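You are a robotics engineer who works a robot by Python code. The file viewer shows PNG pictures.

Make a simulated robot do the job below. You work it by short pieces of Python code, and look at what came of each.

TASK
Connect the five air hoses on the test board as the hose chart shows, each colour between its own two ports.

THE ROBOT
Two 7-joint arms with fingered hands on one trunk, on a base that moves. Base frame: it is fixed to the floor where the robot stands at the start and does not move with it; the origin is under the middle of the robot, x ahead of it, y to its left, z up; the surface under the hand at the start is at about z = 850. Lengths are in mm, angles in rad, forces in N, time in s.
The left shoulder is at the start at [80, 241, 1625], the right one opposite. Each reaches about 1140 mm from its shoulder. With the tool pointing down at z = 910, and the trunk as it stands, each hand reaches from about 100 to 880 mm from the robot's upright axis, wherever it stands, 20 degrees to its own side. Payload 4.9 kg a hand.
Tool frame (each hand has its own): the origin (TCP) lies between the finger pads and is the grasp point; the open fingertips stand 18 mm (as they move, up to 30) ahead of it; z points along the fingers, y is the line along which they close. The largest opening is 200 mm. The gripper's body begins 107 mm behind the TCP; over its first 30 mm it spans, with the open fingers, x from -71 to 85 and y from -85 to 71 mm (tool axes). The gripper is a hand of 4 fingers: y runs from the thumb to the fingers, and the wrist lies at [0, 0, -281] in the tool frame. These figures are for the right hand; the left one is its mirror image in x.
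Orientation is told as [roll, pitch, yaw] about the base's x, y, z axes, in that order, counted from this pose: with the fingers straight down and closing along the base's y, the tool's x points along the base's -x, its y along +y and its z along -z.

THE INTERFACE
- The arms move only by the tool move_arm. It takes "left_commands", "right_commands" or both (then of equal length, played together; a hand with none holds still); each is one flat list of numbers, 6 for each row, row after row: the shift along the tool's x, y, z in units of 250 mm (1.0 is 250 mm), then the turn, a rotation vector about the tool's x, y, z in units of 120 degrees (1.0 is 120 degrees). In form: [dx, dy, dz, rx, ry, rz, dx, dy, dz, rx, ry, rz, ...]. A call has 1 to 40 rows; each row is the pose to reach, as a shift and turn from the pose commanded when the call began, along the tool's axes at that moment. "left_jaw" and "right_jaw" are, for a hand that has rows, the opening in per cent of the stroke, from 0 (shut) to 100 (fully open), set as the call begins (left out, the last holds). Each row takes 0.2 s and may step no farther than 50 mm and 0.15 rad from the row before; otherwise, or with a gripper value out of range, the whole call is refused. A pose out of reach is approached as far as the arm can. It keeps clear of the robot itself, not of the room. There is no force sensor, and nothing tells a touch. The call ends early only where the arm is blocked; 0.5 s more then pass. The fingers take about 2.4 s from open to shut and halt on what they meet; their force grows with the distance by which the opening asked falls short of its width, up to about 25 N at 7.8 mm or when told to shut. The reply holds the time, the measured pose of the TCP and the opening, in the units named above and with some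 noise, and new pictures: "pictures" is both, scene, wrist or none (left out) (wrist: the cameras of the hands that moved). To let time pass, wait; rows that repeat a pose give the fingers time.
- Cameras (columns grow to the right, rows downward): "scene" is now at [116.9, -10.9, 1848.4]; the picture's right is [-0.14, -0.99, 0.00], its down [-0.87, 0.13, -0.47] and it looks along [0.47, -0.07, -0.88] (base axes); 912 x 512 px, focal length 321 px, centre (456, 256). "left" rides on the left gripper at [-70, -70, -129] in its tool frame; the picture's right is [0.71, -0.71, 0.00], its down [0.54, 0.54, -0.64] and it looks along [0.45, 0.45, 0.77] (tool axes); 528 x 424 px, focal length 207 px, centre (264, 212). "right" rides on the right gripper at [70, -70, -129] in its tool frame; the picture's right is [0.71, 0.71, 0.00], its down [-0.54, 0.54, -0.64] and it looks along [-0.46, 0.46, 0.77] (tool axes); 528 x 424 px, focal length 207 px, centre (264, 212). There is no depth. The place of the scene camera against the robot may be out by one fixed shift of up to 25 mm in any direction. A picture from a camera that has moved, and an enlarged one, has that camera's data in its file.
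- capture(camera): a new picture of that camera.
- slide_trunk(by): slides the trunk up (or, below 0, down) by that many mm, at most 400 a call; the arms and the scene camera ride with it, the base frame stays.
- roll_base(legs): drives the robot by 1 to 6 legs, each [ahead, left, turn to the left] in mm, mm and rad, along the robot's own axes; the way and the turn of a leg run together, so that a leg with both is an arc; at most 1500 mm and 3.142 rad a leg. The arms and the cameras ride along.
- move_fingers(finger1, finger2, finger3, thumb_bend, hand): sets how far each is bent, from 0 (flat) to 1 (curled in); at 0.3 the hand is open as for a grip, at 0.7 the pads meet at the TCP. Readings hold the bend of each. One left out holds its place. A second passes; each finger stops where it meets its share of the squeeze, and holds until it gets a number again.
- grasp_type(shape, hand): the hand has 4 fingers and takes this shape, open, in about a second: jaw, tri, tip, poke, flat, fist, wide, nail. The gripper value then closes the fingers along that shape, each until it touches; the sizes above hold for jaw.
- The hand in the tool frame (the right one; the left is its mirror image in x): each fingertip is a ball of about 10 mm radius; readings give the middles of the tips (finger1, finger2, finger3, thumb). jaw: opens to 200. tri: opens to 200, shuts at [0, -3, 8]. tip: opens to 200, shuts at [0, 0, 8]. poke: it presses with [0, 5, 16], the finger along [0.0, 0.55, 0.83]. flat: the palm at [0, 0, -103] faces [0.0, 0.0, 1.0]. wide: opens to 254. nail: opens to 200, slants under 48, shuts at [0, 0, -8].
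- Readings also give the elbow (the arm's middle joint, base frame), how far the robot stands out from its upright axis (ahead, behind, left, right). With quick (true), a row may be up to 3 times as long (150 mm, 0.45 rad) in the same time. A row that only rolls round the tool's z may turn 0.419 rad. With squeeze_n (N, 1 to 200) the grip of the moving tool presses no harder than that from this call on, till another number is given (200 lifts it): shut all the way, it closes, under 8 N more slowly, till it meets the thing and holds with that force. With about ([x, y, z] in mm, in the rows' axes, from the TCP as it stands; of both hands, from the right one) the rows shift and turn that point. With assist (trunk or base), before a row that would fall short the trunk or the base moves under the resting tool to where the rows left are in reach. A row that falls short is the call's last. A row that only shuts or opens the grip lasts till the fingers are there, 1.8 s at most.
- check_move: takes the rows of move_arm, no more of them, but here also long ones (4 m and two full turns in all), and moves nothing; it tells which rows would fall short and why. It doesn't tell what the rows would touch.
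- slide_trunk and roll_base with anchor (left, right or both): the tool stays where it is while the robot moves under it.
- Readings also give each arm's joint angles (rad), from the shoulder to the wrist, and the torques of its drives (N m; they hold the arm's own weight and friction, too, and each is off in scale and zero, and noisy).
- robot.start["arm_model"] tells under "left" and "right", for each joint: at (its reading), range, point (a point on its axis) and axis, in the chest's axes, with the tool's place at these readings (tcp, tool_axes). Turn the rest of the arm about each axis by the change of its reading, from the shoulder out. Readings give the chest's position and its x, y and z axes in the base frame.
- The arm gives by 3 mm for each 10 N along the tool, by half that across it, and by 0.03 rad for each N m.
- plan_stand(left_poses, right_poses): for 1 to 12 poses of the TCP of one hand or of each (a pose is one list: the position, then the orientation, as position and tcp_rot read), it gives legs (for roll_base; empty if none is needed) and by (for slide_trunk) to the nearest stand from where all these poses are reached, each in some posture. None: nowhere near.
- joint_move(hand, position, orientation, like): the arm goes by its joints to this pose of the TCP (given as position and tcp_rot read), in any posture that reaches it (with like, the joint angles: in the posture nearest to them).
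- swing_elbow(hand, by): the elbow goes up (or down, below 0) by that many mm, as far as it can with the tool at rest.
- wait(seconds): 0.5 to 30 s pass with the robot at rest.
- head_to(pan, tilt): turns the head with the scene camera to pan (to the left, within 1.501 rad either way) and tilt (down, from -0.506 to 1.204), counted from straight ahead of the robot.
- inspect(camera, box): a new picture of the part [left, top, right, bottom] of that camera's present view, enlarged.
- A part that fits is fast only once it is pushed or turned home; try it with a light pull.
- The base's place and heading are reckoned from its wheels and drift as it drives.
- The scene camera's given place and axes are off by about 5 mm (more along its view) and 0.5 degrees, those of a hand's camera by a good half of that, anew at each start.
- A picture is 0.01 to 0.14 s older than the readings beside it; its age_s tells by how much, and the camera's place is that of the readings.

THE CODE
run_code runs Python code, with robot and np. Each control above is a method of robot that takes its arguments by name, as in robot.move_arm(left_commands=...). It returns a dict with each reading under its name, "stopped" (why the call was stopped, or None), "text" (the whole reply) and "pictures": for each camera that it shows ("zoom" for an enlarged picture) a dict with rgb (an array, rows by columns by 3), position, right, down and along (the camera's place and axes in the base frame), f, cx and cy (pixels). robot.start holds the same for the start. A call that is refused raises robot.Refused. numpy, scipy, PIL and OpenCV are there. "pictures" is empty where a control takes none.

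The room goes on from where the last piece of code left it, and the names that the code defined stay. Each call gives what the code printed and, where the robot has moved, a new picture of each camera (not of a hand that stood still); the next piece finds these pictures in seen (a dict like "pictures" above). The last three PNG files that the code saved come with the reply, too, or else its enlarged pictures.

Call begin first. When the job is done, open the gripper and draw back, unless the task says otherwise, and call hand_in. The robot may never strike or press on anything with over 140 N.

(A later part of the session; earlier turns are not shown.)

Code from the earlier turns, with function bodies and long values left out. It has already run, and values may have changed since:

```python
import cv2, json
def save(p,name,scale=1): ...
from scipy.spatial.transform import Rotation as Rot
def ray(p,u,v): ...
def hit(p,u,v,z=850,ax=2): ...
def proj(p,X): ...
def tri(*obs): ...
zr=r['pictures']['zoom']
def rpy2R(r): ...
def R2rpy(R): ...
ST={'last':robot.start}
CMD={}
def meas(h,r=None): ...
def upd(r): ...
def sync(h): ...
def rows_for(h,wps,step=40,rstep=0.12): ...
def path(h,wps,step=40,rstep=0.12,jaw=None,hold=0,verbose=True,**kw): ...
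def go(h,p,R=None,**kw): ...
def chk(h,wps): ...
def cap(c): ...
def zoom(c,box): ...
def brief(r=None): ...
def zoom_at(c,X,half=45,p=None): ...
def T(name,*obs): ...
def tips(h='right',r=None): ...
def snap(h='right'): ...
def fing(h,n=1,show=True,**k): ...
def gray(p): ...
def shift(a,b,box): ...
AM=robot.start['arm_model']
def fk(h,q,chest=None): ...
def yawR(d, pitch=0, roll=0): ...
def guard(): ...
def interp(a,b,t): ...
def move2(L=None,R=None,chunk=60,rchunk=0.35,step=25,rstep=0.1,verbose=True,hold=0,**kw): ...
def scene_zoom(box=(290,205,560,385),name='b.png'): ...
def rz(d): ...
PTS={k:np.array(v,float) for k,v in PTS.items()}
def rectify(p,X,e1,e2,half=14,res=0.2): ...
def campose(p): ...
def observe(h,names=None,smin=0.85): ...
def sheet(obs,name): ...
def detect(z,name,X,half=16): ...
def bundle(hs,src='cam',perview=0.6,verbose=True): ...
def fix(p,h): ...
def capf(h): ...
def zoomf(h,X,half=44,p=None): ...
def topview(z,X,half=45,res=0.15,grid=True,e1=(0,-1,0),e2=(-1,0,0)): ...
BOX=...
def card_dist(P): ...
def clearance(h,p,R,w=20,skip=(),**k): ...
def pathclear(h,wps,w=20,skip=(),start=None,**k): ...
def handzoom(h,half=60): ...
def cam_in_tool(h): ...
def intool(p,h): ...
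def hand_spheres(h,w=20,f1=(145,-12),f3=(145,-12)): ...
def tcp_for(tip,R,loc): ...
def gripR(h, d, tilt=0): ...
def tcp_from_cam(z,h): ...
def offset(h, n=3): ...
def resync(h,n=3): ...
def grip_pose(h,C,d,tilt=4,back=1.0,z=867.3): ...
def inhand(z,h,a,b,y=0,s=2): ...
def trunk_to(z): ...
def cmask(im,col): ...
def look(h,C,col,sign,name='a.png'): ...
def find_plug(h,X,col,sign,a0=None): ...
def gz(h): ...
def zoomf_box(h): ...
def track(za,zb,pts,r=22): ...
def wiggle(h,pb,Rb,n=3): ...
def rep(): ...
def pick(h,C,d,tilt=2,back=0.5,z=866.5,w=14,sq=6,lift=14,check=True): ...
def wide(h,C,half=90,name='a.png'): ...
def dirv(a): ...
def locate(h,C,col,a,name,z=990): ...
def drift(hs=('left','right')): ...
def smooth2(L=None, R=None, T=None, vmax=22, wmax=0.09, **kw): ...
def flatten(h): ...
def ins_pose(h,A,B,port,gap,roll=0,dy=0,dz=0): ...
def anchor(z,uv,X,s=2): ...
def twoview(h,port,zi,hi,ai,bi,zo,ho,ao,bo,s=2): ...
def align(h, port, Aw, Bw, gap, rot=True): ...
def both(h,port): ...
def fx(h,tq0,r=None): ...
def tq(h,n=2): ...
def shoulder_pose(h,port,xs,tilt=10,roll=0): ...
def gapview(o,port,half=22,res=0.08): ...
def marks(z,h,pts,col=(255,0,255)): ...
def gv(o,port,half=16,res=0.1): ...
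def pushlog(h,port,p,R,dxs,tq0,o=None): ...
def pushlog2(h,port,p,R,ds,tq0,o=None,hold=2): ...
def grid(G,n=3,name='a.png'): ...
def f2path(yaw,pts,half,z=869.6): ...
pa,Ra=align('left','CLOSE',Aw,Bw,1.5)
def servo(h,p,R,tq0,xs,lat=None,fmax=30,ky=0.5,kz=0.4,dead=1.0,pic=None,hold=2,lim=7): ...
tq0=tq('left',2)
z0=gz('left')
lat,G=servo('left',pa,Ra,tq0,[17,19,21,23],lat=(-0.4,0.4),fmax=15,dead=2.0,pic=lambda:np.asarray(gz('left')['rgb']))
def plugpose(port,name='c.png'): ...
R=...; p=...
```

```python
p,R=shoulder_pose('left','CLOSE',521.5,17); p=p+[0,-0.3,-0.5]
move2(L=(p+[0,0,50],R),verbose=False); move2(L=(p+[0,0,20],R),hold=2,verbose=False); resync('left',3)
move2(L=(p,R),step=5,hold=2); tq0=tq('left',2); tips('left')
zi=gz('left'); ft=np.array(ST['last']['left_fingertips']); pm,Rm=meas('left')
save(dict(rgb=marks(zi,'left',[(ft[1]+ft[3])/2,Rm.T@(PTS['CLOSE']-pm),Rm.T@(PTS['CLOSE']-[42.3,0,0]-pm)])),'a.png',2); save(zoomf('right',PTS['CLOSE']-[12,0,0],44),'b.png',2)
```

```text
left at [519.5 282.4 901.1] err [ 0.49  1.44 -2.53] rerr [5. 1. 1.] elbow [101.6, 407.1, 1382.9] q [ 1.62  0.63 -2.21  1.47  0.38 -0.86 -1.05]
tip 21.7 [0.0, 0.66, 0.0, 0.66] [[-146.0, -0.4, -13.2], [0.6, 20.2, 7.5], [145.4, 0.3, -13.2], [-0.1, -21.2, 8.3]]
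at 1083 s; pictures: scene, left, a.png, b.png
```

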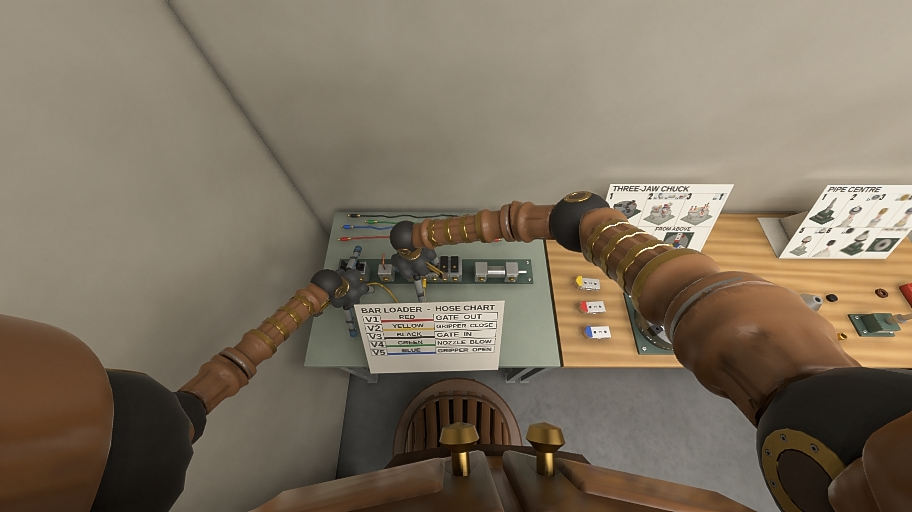

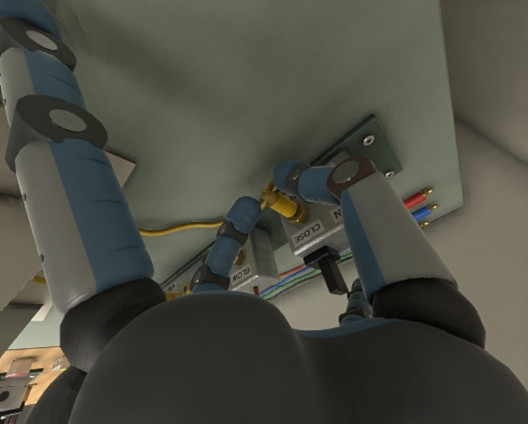

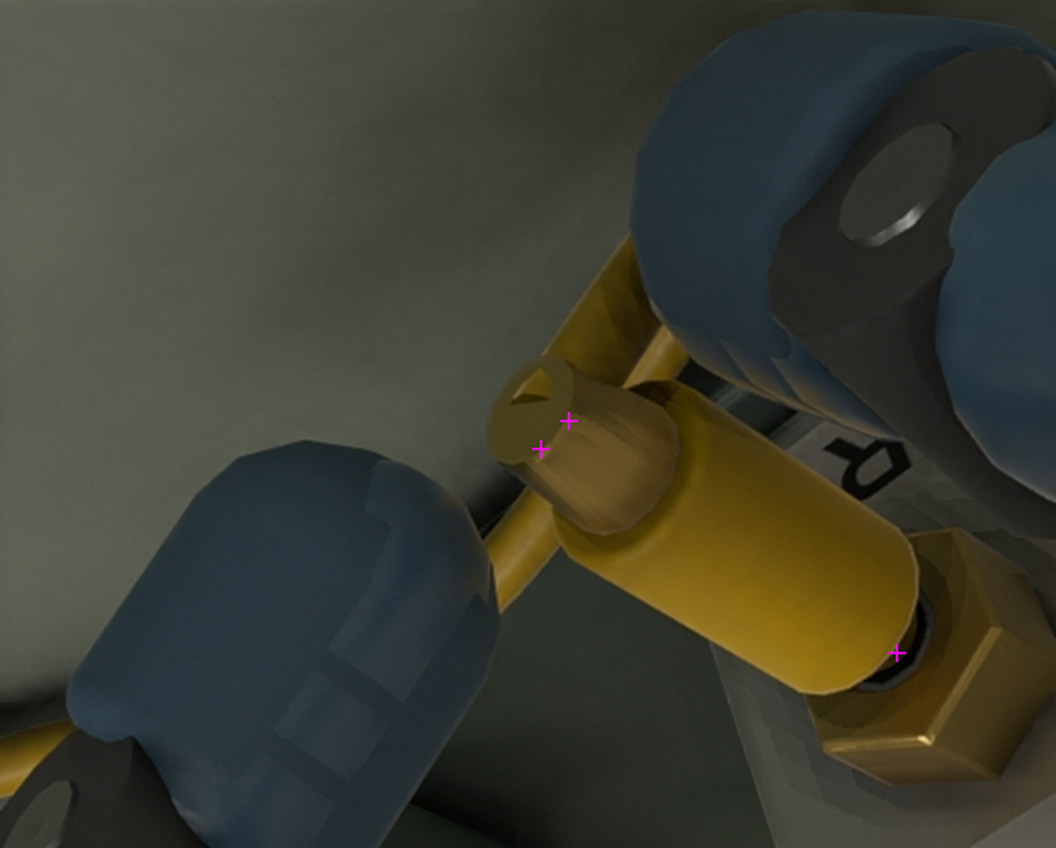

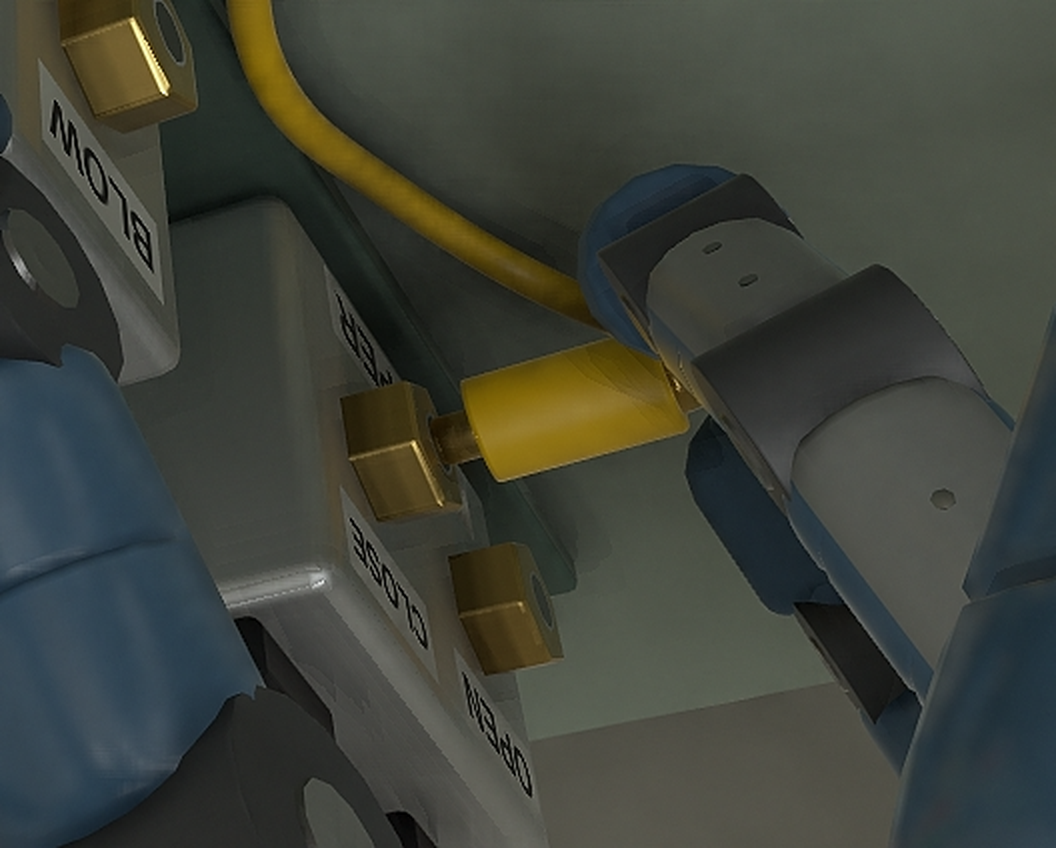

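```python
r=upd(robot.swing_elbow(hand='left',by=-25)); print(r['left_elbow'],r['left_joint angles']); upd(robot.wait(seconds=0.5)); print(meas('left')[0]-p)
go('left',p,R,jaw=0,hold=2,squeeze_n=20,verbose=False); flatten('left'); tq0=tq('left',2)
lat,G=servo('left',p,R,tq0,[3,6,9,12,14,16,18,20],fmax=24,pic=lambda:gv('right','CLOSE'))
grid(G,4); print(ST['last']['left_elbow']); save(gz('left'),'b.png')
```

```text
[76.1, 370.5, 1359.1] [1.765, 0.522, -2.166, 1.466, 0.351, -0.913, -1.229]
[-0.01  1.34 -2.53]
fingers 102.2 [0.25, 0.69, 0.0, 0.7] [[-117.0, 0.3, 5.3], [0.3, 12.8, 8.3], [139.8, 0.6, -8.0], [0.1, -10.0, 9.2]]
dx 3 lat [0. 0.] trav [ 0.6  2.3 -1.7] F [ 5.2 -0.1 -1.1] tips [-1.6 12.7  8.1] [ -0.4 -10.5   8.1] mid [521.  282.2 893.9]
dx 6 lat [0.  0.4] trav [ 2.   2.6 -0.7] F [10.4  0.7 -1.2] tips [-1.6 12.7  8.1] [ -0.4 -10.5   8.1] mid [522.3 282.5 894.8]
dx 9 lat [0.  0.9] trav [ 4.4  1.9 -0.3] F [14.2  1.1 -0.5] tips [-1.6 12.7  8.1] [ -0.4 -10.5   8.1] mid [524.7 281.8 895.2]
dx 12 lat [-0.5  0.9] trav [ 6.2  0.6 -1.5] F [17.   0.6 -1.1] tips [-2.1 11.1  7.9] [ -0.4 -10.5   8.1] mid [526.2 281.3 894.1]
dx 14 lat [-0.5  1.4] trav [9.8 1.8 0.1] F [14.3 -0.2 -2.8] tips [-2.1 11.1  7.9] [ -0.4 -10.5   8.1] mid [529.9 282.5 895.7]
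dx 16 lat [-0.5  2.5] trav [10.5  2.3  1.3] F [17.6  1.3 -1.5] tips [-3.4 12.1  7.8] [ -0.4 -10.5   8.1] mid [529.9 282.5 896.7]
dx 18 lat [-1.2  3.1] trav [10.8  1.4  0.4] F [21.4  0.1  0.6] tips [-3.4 12.1  7.8] [ -0.4 -10.5   8.1] mid [530.2 281.6 895.8]
dx 20 lat [-1.2  3.1] trav [11.1  1.3  0.2] F [25.8 -0.1 -0.6] tips [-3.4 12.1  7.8] [ -0.4 -10.5   8.1] mid [530.4 281.5 895.6]
[107.0, 395.5, 1373.6]
at 1098 s; pictures: scene, left, a.png, b.png
```

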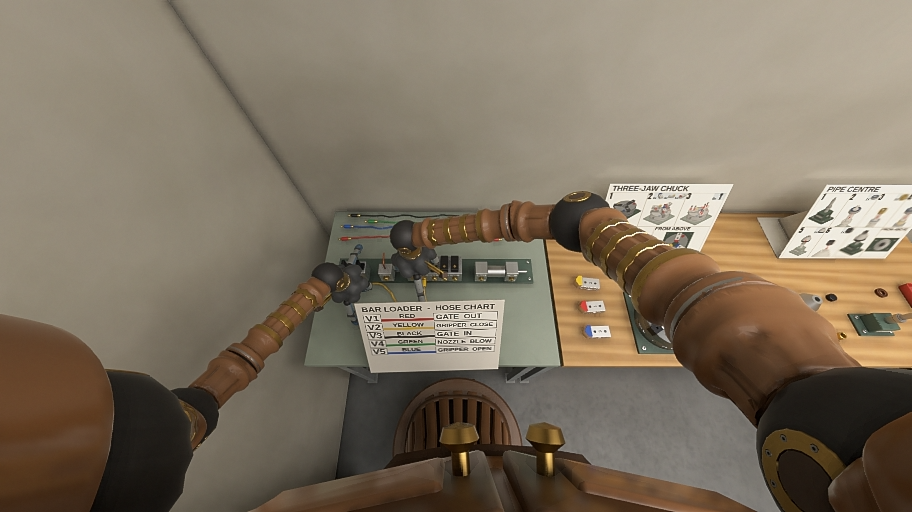

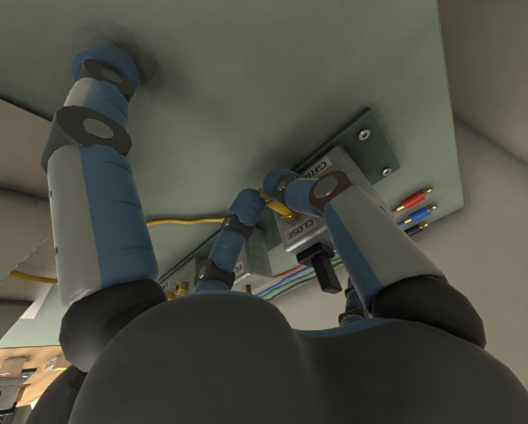

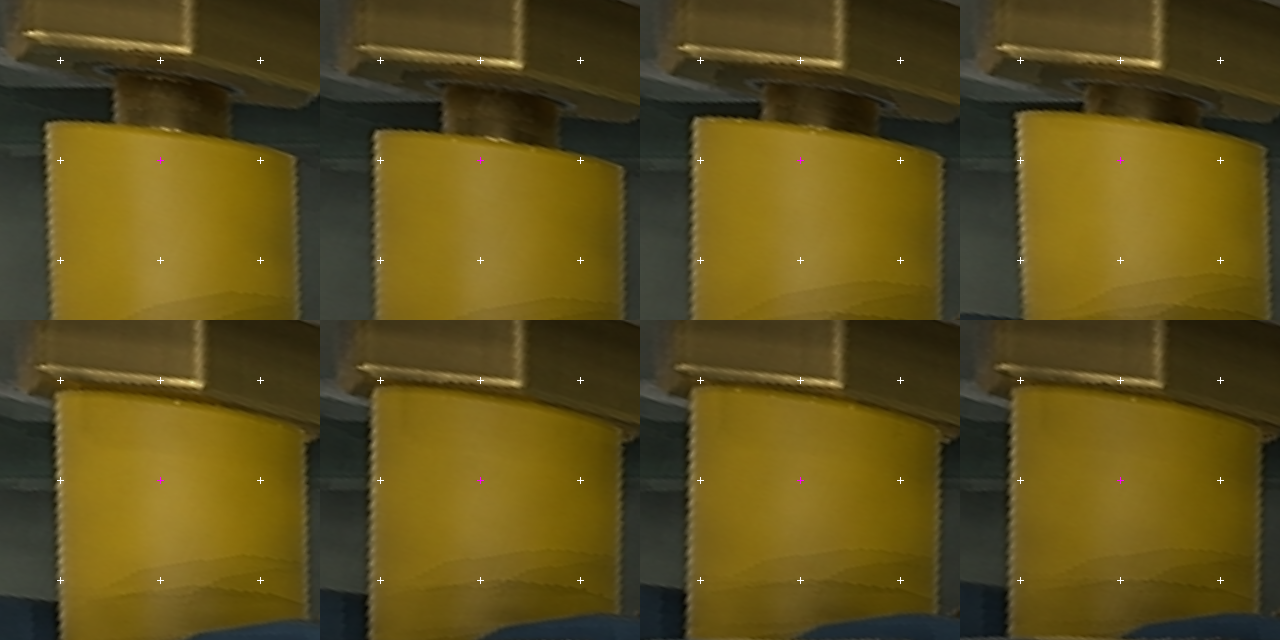

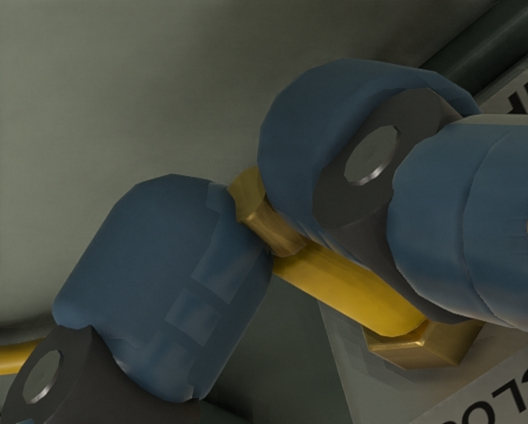

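```python
lat,G=servo('left',p,R,tq0,[11,6,3,1],lat=(-0.5,1.2),dead=3,pic=lambda:gv('right','CLOSE'))
grid(G,4)
path('left',[(p+[3,0,1],R)]*4+[(p+[3,0,3],R),(p+[8,0,28],R)],step=8,jaw=11,squeeze_n=30,verbose=False); guard()
move2(L=((560,276,1000),yawR(-180,pitch=-5)),hold=2); upd(robot.wait(seconds=0.6)); plugpose('CLOSE')
```

```text
dx 11 lat [-0.5  1.2] trav [10.8  1.3  0.1] F [ 3.3  0.7 -3.5] tips [-3.4 12.1  7.8] [ -0.6 -11.    9.3] mid [530.3 281.8 894.9]
dx 6 lat [-0.5  2.6] trav [ 8.4 -0.1  1.7] F [-7.5  0.2  0.6] tips [-1.8 11.8  8.1] [ -0.6 -11.    9.3] mid [528.8 280.5 896.6]
dx 3 lat [-0.5  2.6] trav [ 7.5 -0.3  2.2] F [-10.9  -0.    0.1] tips [-1.3 11.2  7.9] [ -0.6 -11.    9.3] mid [528.1 280.6 897.3]
dx 1 lat [-0.5  2.6] trav [ 5.2 -0.2  2.3] F [-12.2  -0.1   1.3] tips [-1.3 11.2  7.9] [ -0.6 -11.    9.3] mid [525.9 280.7 897.4]
swing [167.5, 427.3, 1408.2] -> [145.6, 381.4, 1374.1]
left at [562.2 275.4 998.9] err [ 2.2 -0.6 -1.1] rerr [5. 1. 2.] elbow [145.6, 381.4, 1374.1] q [ 1.46  0.56 -1.84  1.57  0.51 -1.35 -1.23]
[-67.59  62.36 228.77] [ -58.24 -302.41  224.77]
at 1109 s; pictures: scene, left, a.png, c.png
```

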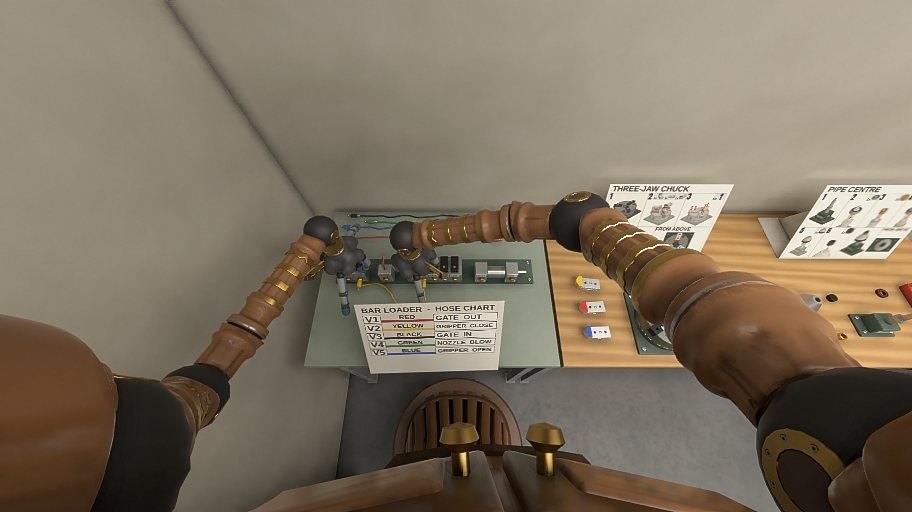

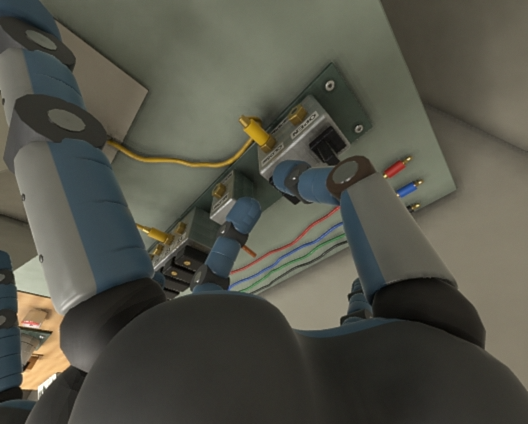

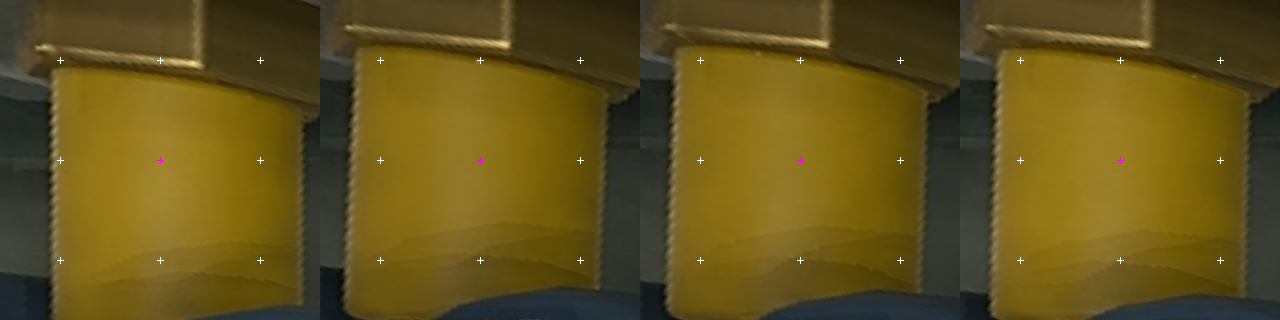

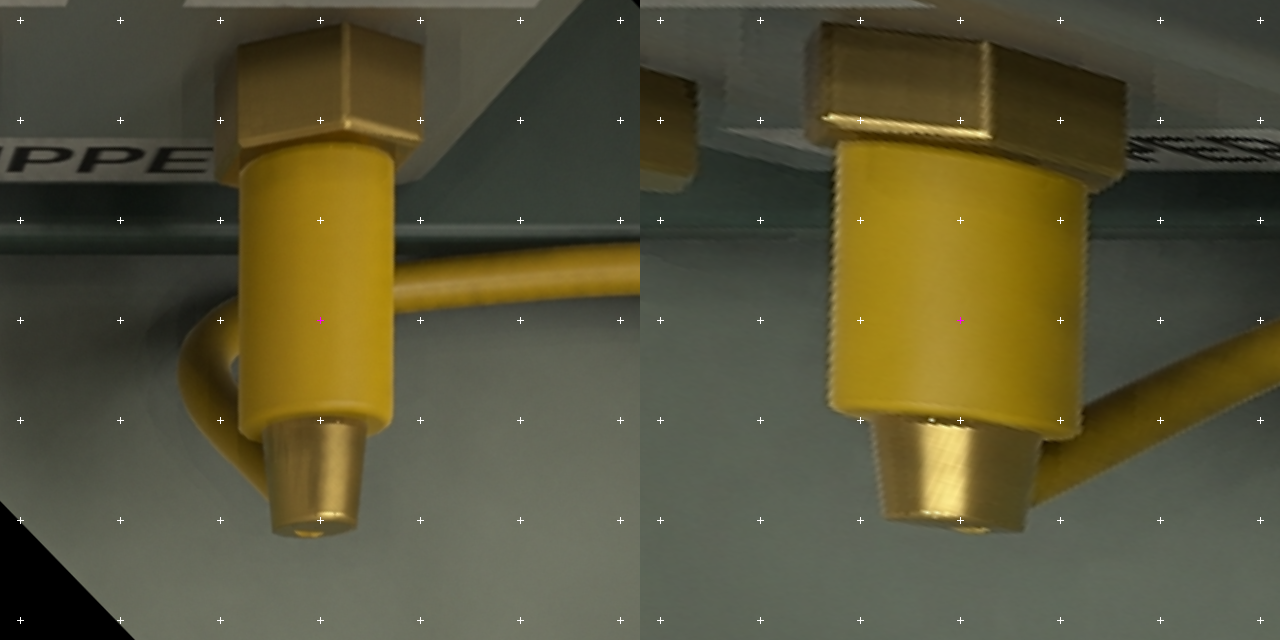

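```python
BOX['plugCLOSE']=(525,562,273.5,289,888,904)
r=upd(robot.swing_elbow(hand='left',by=-60)); print(r['left_elbow'],r['left_joint angles']); upd(robot.wait(seconds=0.5)); sync('left')
print(pathclear('left',[((600,300,1060),yawR(-170)),((700,350,1060),yawR(-90))],22)); print(pathclear('right',[((600,0,1060),yawR(0)),((700,-220,1060),yawR(-90))],22))
move2(L=((600,300,1060),yawR(-170)),R=((600,0,1060),yawR(0)))
move2(L=((700,350,1060),yawR(-90)),R=((700,-220,1060),yawR(-90)))
trunk_to(1665)
```

```text
[123.1, 229.6, 1316.7] [1.55, 0.148, -1.461, 1.567, 0.154, -1.496, -1.66]
[(19.3, 'jaws', np.str_('th')), (32.5, 'leftwall', np.str_('f3')), (52.6, 'tube', np.str_('f2')), (54.4, 'grip', np.str_('th'))]
[(35.5, 'coil', np.str_('th')), (50.1, 'card', np.str_('f1')), (55.5, 'man', np.str_('th')), (75.1, 'hexV1', np.str_('f2'))]
left at [ 598.9  299.  1060.8] err [-1.1 -1.   0.8] rerr [-2.  3.  2.] elbow [179.8, 306.3, 1345.7] q [ 1.19  0.36 -1.24  1.54  0.34 -1.66 -1.34]
right at [ 598.8    2.5 1061.3] err [-1.2  2.5  1.3] rerr [ 3. -1. -2.] elbow [450.4, -353.4, 1506.8] q [ 0.2   1.   -1.83  1.31  1.04 -1.21 -0.28]
left at [ 698.6  350.6 1059.5] err [-1.4  0.6 -0.5] rerr [-3.  4.  3.] elbow [282.1, 316.0, 1384.7] q [ 0.77  0.53 -0.8   1.16  0.37 -1.56 -0.05]
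right at [ 700.6 -219.2 1060.9] err [0.6 0.8 0.9] rerr [5. 1. 1.] elbow [391.7, -473.8, 1473.5] q [ 0.58  0.89 -1.64  1.24  0.93 -1.31  0.78]
left_elbow [282.2, 326.1, 1295.9]; right_elbow [399.8, -506.1, 1414.1]; stands out [776.0, 300.0, 590.0, 517.0]; robot x, y, heading [1.8, -81.2, 0.001]; chest position [6.7, -77.6, 1663.4];
at 1125 s; pictures: scene, right, left
```

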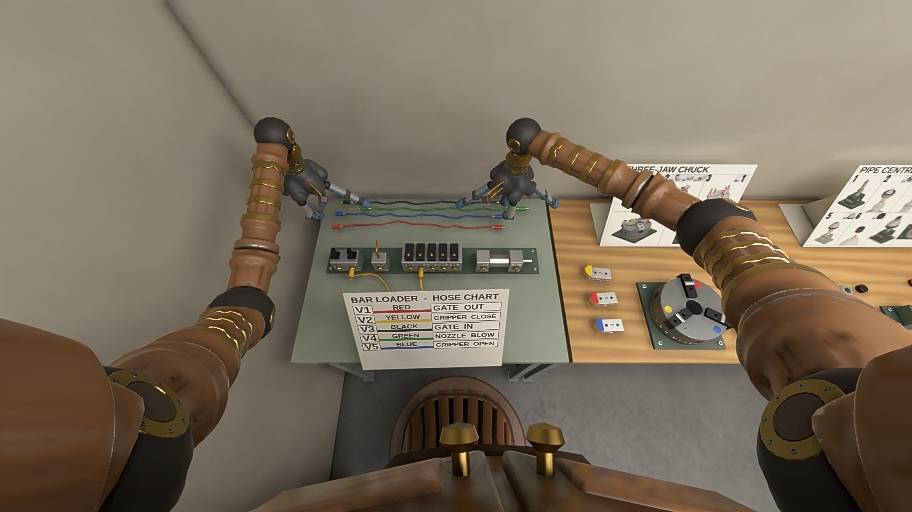

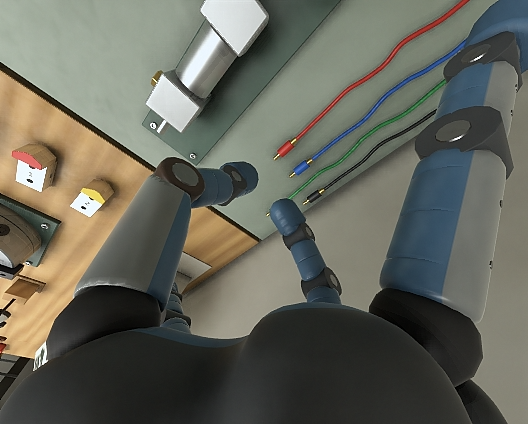

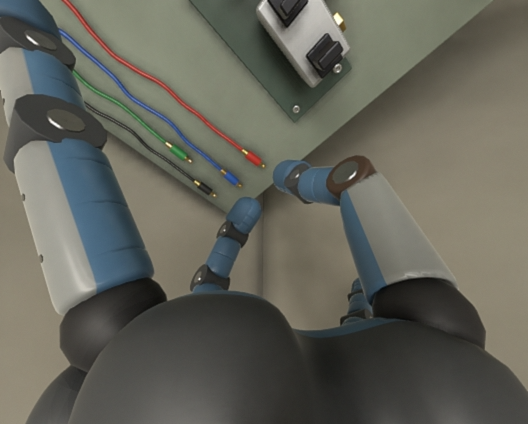

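```python
def locate(h,C,col,a,name,z=990,fw=8):
    d=dirv(a); key='L' if h=='left' else 'R'; p=np.array([C[0],C[1],z])+fw*d
    move2(**{key:(p,gripR(h,d,0))},hold=2,verbose=False); upd(robot.wait(seconds=0.7))
    C,d,im=find_plug(h,C,col,1,a0=a)
    z_=zoomf(h,C,80); t=cv2.resize(topview(z_,C,60,0.225),im.shape[1::-1]); save(dict(rgb=np.hstack([t,im])),name); return C,d
CL,dL=locate('left',(755,381),'red',90,'a.png',fw=-3)
CR,dR=locate('right',(757,-235),'red',-90,'b.png')
brief()
```

```text
left red centre [755.88 379.12 857.5 ] dir 95.5 score 0.97
right red centre [ 754.62 -223.38  857.5 ] dir -90.0 score 0.99
left_elbow [341.7, 329.5, 1340.0]; right_elbow [417.6, -459.8, 1402.7]; stands out [832.0, 300.0, 616.0, 467.0]; robot x, y, heading [1.8, -81.2, 0.001]; chest position [7.9, -77.2, 1664.3];
at 1130 s; pictures: scene, right, left, a.png, b.png
```

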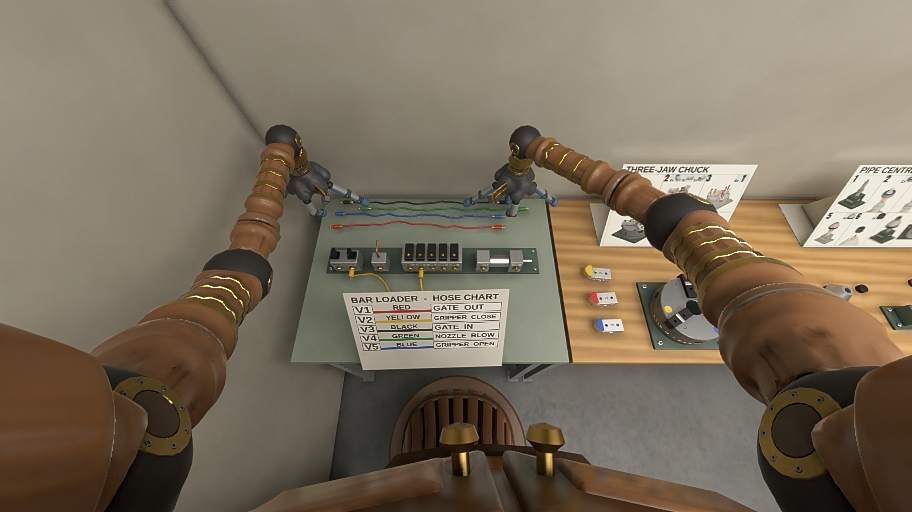

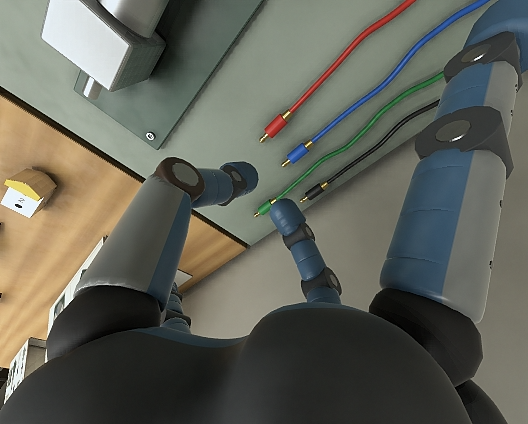

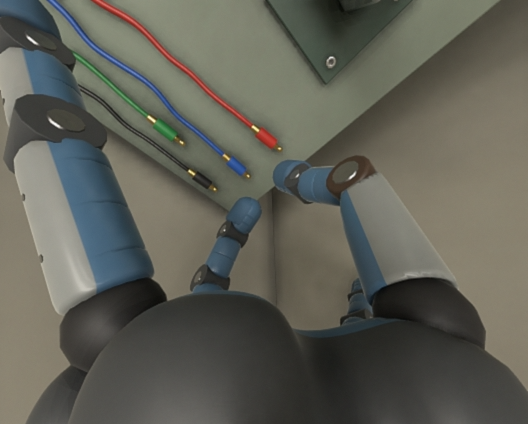

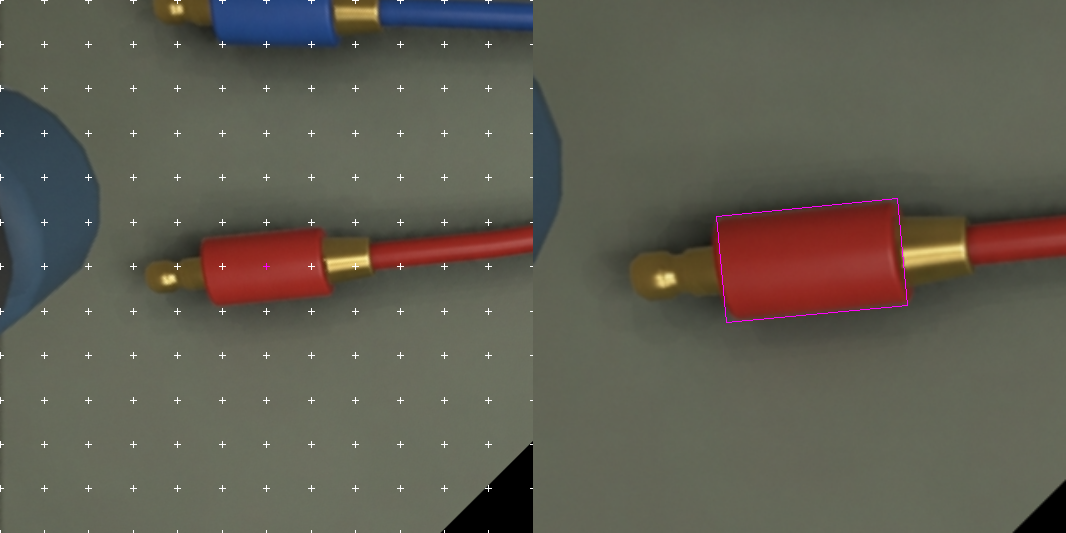

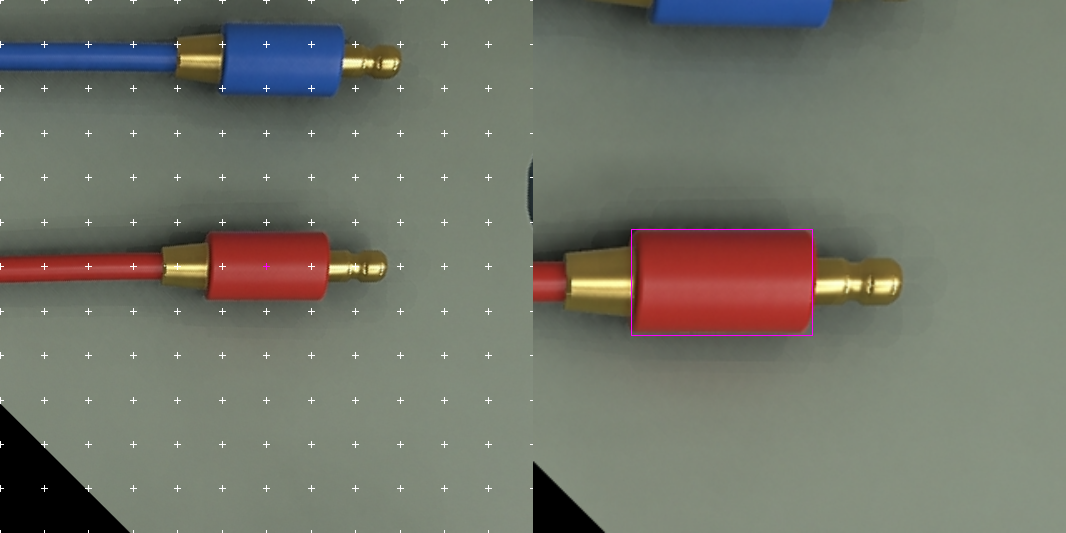

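```python
pL,RL=pick('left',CL,dL,tilt=2,back=2,w=12); zl=gz('left')
CR2,dR2,im=find_plug('right',CR,'red',1,a0=-90)
pR,RR=pick('right',CR2,dR2,tilt=2,back=2,w=12); zr=gz('right')
save(zl,'a.png',2); save(zr,'b.png',2)
```

```text
[(-0.5, 'table', np.str_('f2')), (4.5, 'leftwall', np.str_('f3')), (41.7, 'plate', np.str_('th')), (59.4, 'grip', np.str_('th'))]
left at [755.5 375.9 871. ] err [-0.59 -0.96  4.5 ] rerr [-2.  2. -3.] elbow [440.9, 261.0, 1411.3] q [ 0.33  0.91 -0.63  0.11  0.54 -0.99 -0.14]
tip 6.2 [0.2, 0.68, 0.2, 0.69] [[-123.9, 0.1, 2.6], [0.4, 15.1, 7.4], [123.9, 0.5, 1.8], [-0.3, -12.1, 8.4]]
Traceback (most recent call last):
  File "code125", line 2, in <module>
    pL,RL=pick('left',CL,dL,tilt=2,back=2,w=12); zl=gz('left')
          ~~~~^^^^^^^^^^^^^^^^^^^^^^^^^^^^^^^^^
  File "code58", line 10, in pick
    if not 9<wd<15.5: save(za,'c.png'); raise RuntimeError('width %s'%wd)
                                        ^^^^^^^^^^^^^^^^^^^^^^^^^^^^^^^^^
RuntimeError: width 6.2
at 1140 s; pictures: scene, left, c.png
```

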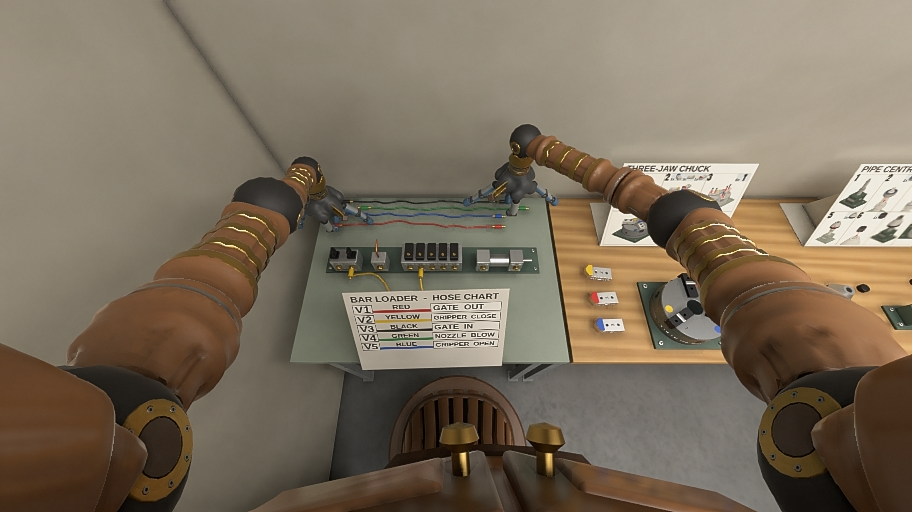

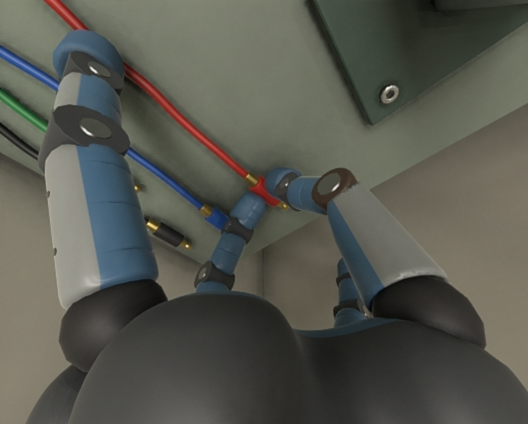

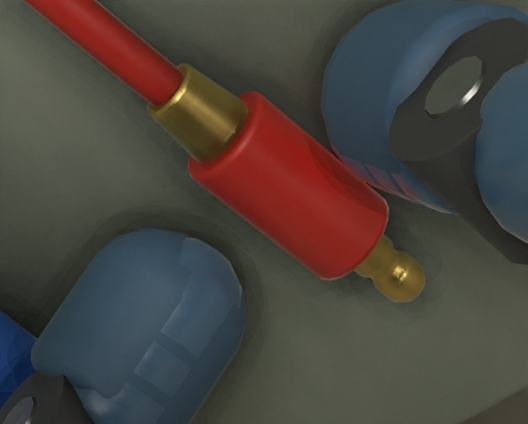

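```python
p,R=CMD['left']
path('left',[(p+[0,0,3],R),(p+[0,0,4],R),(p+[0,0,6],R),(p+[0,0,40],R)],step=10,jaw=12,squeeze_n=30,verbose=False)
move2(L=(p+[-3,-3,120],R),verbose=False); trunk_to(1605)
CL,dL=locate('left',CL,'red',95,'a.png',fw=-3)
CR,dR=locate('right',CR,'red',-90,'b.png')
```

```text
left_elbow [468.4, 253.1, 1403.7]; right_elbow [427.8, -481.0, 1370.1]; stands out [857.0, 300.0, 612.0, 492.0]; robot x, y, heading [1.8, -81.2, 0.001]; chest position [9.0, -78.0, 1610.1]; 
left red centre [765.75 361.25 857.5 ] dir 87.0 score 0.13
right red centre [ 753.5 -223.5  857.5] dir -90.0 score 0.99
at 1169 s; pictures: scene, right, left, a.png, b.png
```

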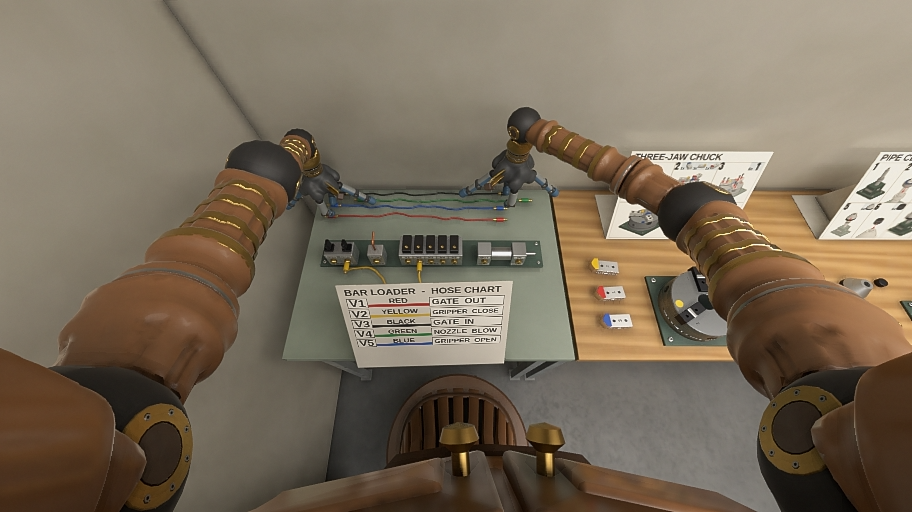

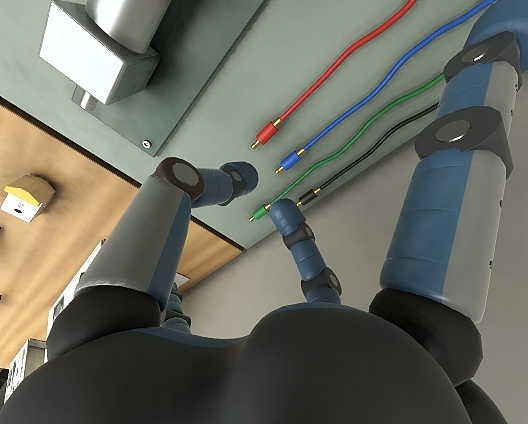

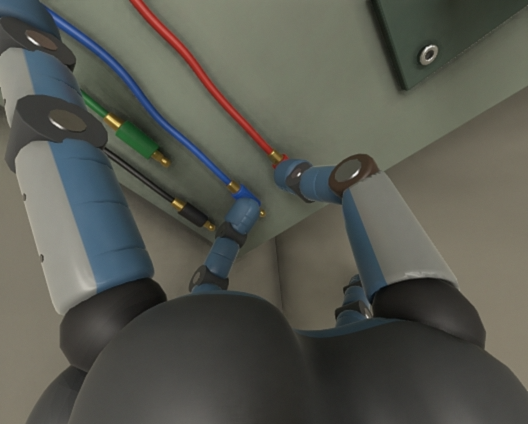

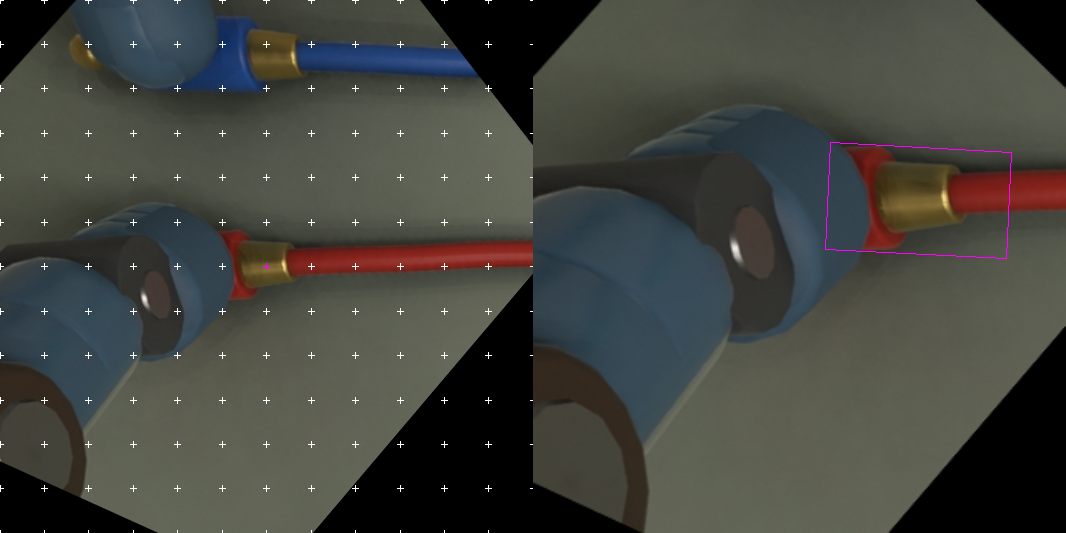

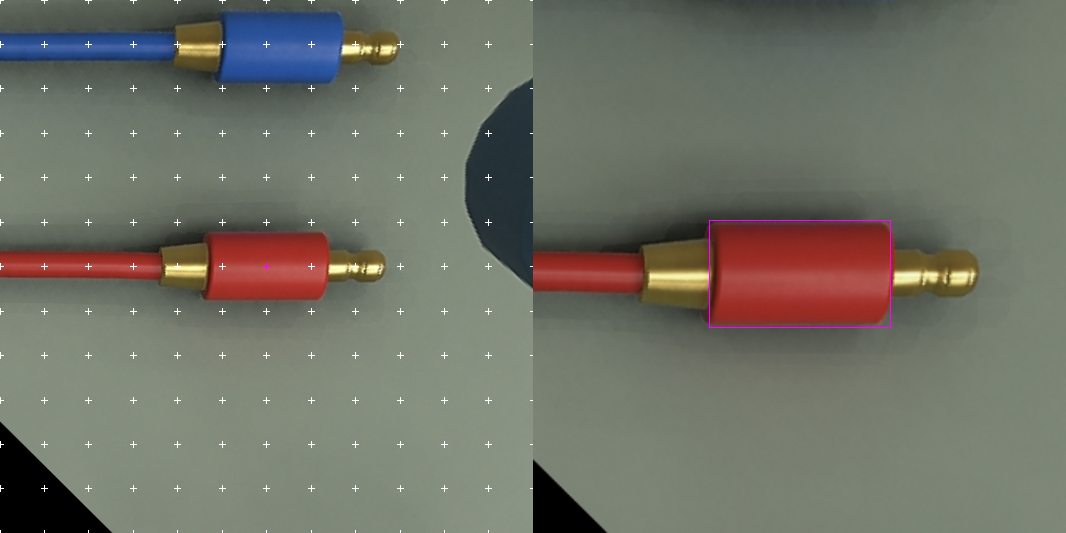

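```python
print(upd(robot.wait(seconds=0.5))['text']); print(CMD['left'])
```

```text
clock: 1169.9
left_position: [788.0, 374.4, 885.9]
left_tcp_rot: [-0.032, 0.027, -1.483]
left_gripper_width: 24.6
left_shape: tip
left_bend: [0.0, 0.65, 0.0, 0.65]
left_fingertips: [[-145.5, 0.3, -12.6], [0.2, 22.2, 7.7], [143.7, 0.4, -10.0], [-0.9, -21.7, 8.5]]
left_joint angles: [0.279, 1.037, -0.618, -0.003, 0.581, -1.054, -0.175]
left_joint torques: [-1.25, 38.27, 2.94, -58.51, -0.2, -0.32, 0.23]
left_elbow: [475.4, 249.3, 1410.2]
right_position: [755.7, -232.0, 989.3]
right_tcp_rot: [0.002, -0.003, -1.57]
right_gripper_width: 22.4
right_shape: tip
right_bend: [0.0, 0.66, 0.0, 0.65]
right_fingertips: [[142.5, 0.4, -11.1], [0.4, 21.2, 9.0], [-146.4, 0.4, -14.8], [0.4, -21.1, 7.8]]
right_joint angles: [0.529, 1.004, -1.562, 1.218, 1.023, -1.388, 0.737]
right_joint torques: [0.96, 32.88, 8.15, 9.8, 0.03, 0.07, -0.15]
right_elbow: [427.6, -473.6, 1370.4]
trunk travel left (down, up): [-628.0, 212.0]
robot x, y, heading: [1.8, -81.2, 0.001]
stands out: [866.0, 300.0, 610.0, 484.0]
chest position: [9.1, -77.9, 1610.1]
chest axes: [[1.0, -0.0009, -0.0057], [0.0009, 1.0, -0.0004], [0.0057, 0.0004, 1.0]]
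head pan, tilt: [-0.002, 1.101]
(array([756.14, 376.14, 990.  ]), array([[-0.09,  1.  , -0.  ],
       [ 1.  ,  0.09,  0.  ],
       [ 0.  , -0.  , -1.  ]]))
at 1170 s; pictures: scene
```

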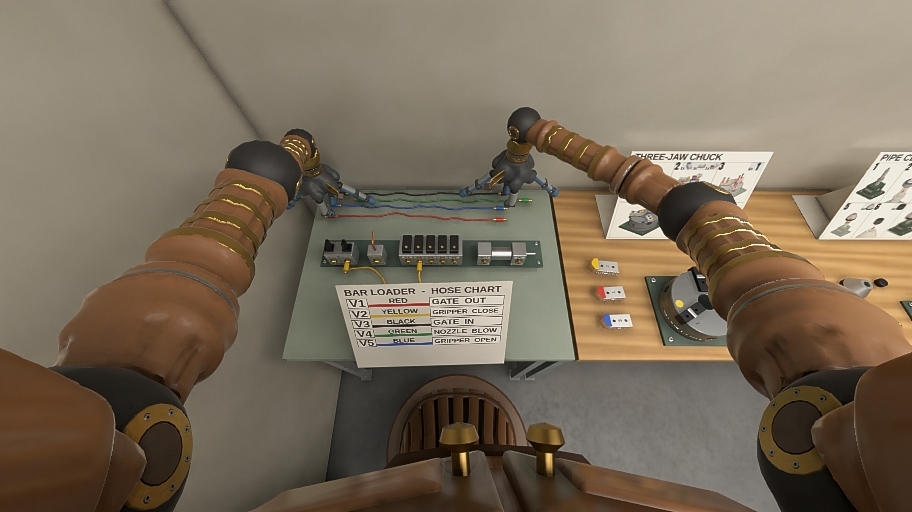

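```python
r=upd(robot.slide_trunk(by=150)); upd(robot.wait(seconds=0.5)); sync('left'); sync('right'); r=ST['last']
print(r['left_position'],r['left_joint angles'],r['left_joint torques'],r['chest position'],r['right_position'])
def fk(h,q,r=None):
    r=r or ST['last']; m=AM[h]; R_=np.eye(3); t=np.zeros(3); ps=[]
    for i in range(7):
        p_=np.array(m['point'][i]); a=np.array(m['axis'][i]); a=a/np.linalg.norm(a); ps.append(R_@p_+t)
        Ri=Rot.from_rotvec(a*(q[i]-m['at'][i])).as_matrix(); t=t+R_@(p_-Ri@p_); R_=R_@Ri
    A=np.array(r['chest axes']).T; c=np.array(r['chest position'])
    return c+A@(R_@np.array(m['tcp'])+t), A@R_@np.array(m['tool_axes']).T, [c+A@x for x in ps]
q=np.array(r['left_joint angles']); p_,R_,ps=fk('left',q); print(p_,R_,meas('left')[1],ps[3])
for q4 in (0,0.1,0.2,0.3,0.4,0.5):
    q2=q.copy(); q2[3]=q4; ps=fk('left',q2)[2]; print(q4,np.linalg.norm(ps[5]-ps[1]))
```

```text
[791.2, 372.0, 1036.9] [0.278, 1.04, -0.604, -0.003, 0.572, -1.054, -0.176] [-0.86, 37.98, 2.55, -69.52, -0.18, -0.36, 0.24] [9.6, -77.2, 1759.5] [754.7, -231.9, 1139.7]
[ 787.39  372.93 1042.17] [[-0.09  1.   -0.02]
 [ 1.    0.09  0.02]
 [ 0.02 -0.02 -1.  ]] [[-0.09  1.   -0.03]
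 [ 1.    0.09  0.02]
 [ 0.02 -0.03 -1.  ]] [ 475.8   250.86 1562.25]
0 860.0720535242738
0.1 863.1358016997877
0.2 864.0455376445299
0.3 862.7989742664274
0.4 859.3992400124599
0.5 853.8548715025979
at 1173 s; pictures: scene, right, left
```

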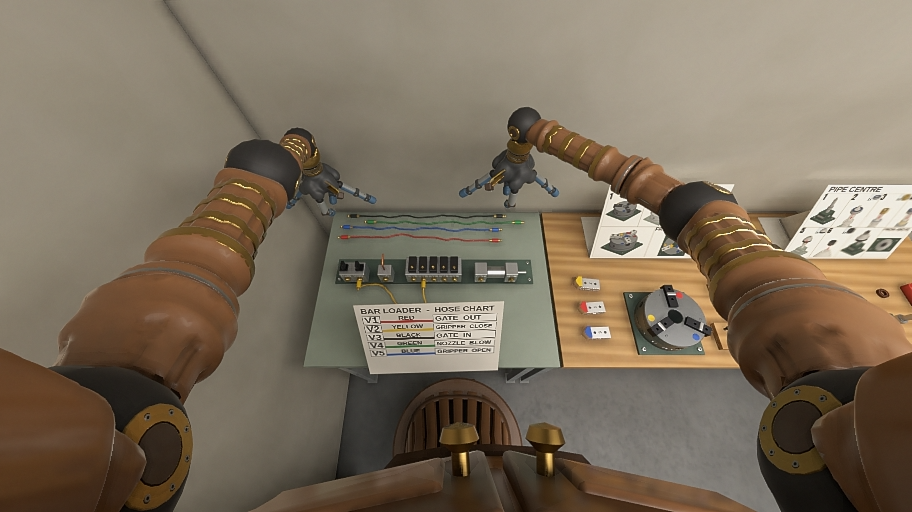

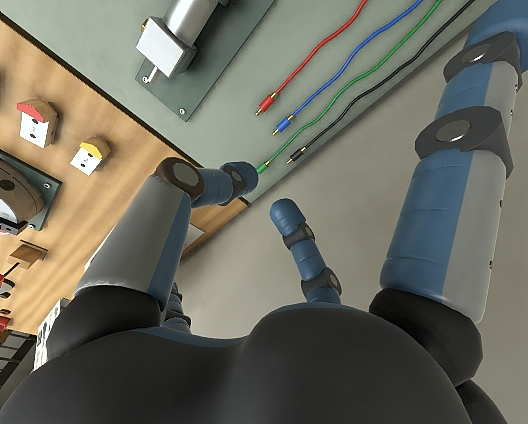

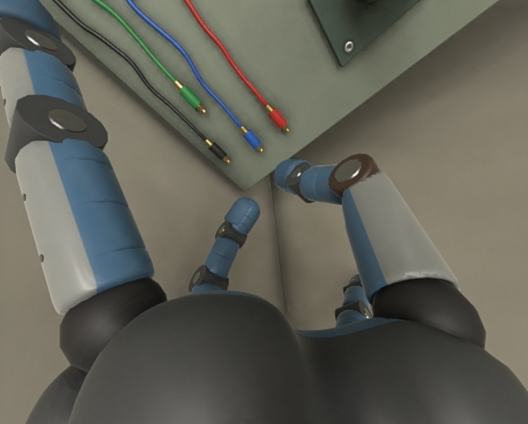

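```python
q0=np.array(ST['last']['left_joint angles']); q1=np.array([0.74,0.46,-0.76,1.16,0.33,-1.56,-0.1])
for t in np.linspace(0,1,7):
    p_,R_,ps=fk('left',q0+(q1-q0)*t); print(round(t,2),np.round(p_),np.round(ps[3]),clearance('left',p_,R_,24)[:2])
p_,R_,ps=fk('left',q1); print(p_,R_)
import inspect as _i
```

```text
0.0 [ 787.  373. 1042.] [ 476.  251. 1562.] [(10.4, 'leftwall', np.str_('f3')), (39.5, 'backwall', np.str_('f2'))]
0.17 [ 774.  380. 1025.] [ 448.  273. 1524.] [(3.3, 'leftwall', np.str_('f3')), (51.2, 'backwall', np.str_('palm'))]
0.33 [ 756.  379. 1012.] [ 416.  289. 1488.] [(3.3, 'leftwall', np.str_('f3')), (67.1, 'backwall', np.str_('palm'))]
0.5 [ 735.  373. 1005.] [ 381.  300. 1454.] [(9.9, 'leftwall', np.str_('f3')), (87.2, 'backwall', np.str_('palm'))]
0.67 [ 711.  360. 1005.] [ 344.  305. 1423.] [(22.4, 'leftwall', np.str_('f3')), (69.5, 'jaws', np.str_('th'))]
0.83 [ 686.  343. 1011.] [ 306.  303. 1396.] [(39.5, 'leftwall', np.str_('f3')), (51.5, 'jaws', np.str_('th'))]
1.0 [ 661.  323. 1026.] [ 267.  294. 1372.] [(44.7, 'jaws', np.str_('th')), (54.9, 'tube', np.str_('f1'))]
[ 661.13  322.59 1026.1 ] [[ 0.04  1.   -0.05]
 [ 1.   -0.05 -0.02]
 [-0.02 -0.05 -1.  ]]
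at 1173 s; pictures: none, as the robot has not moved
```

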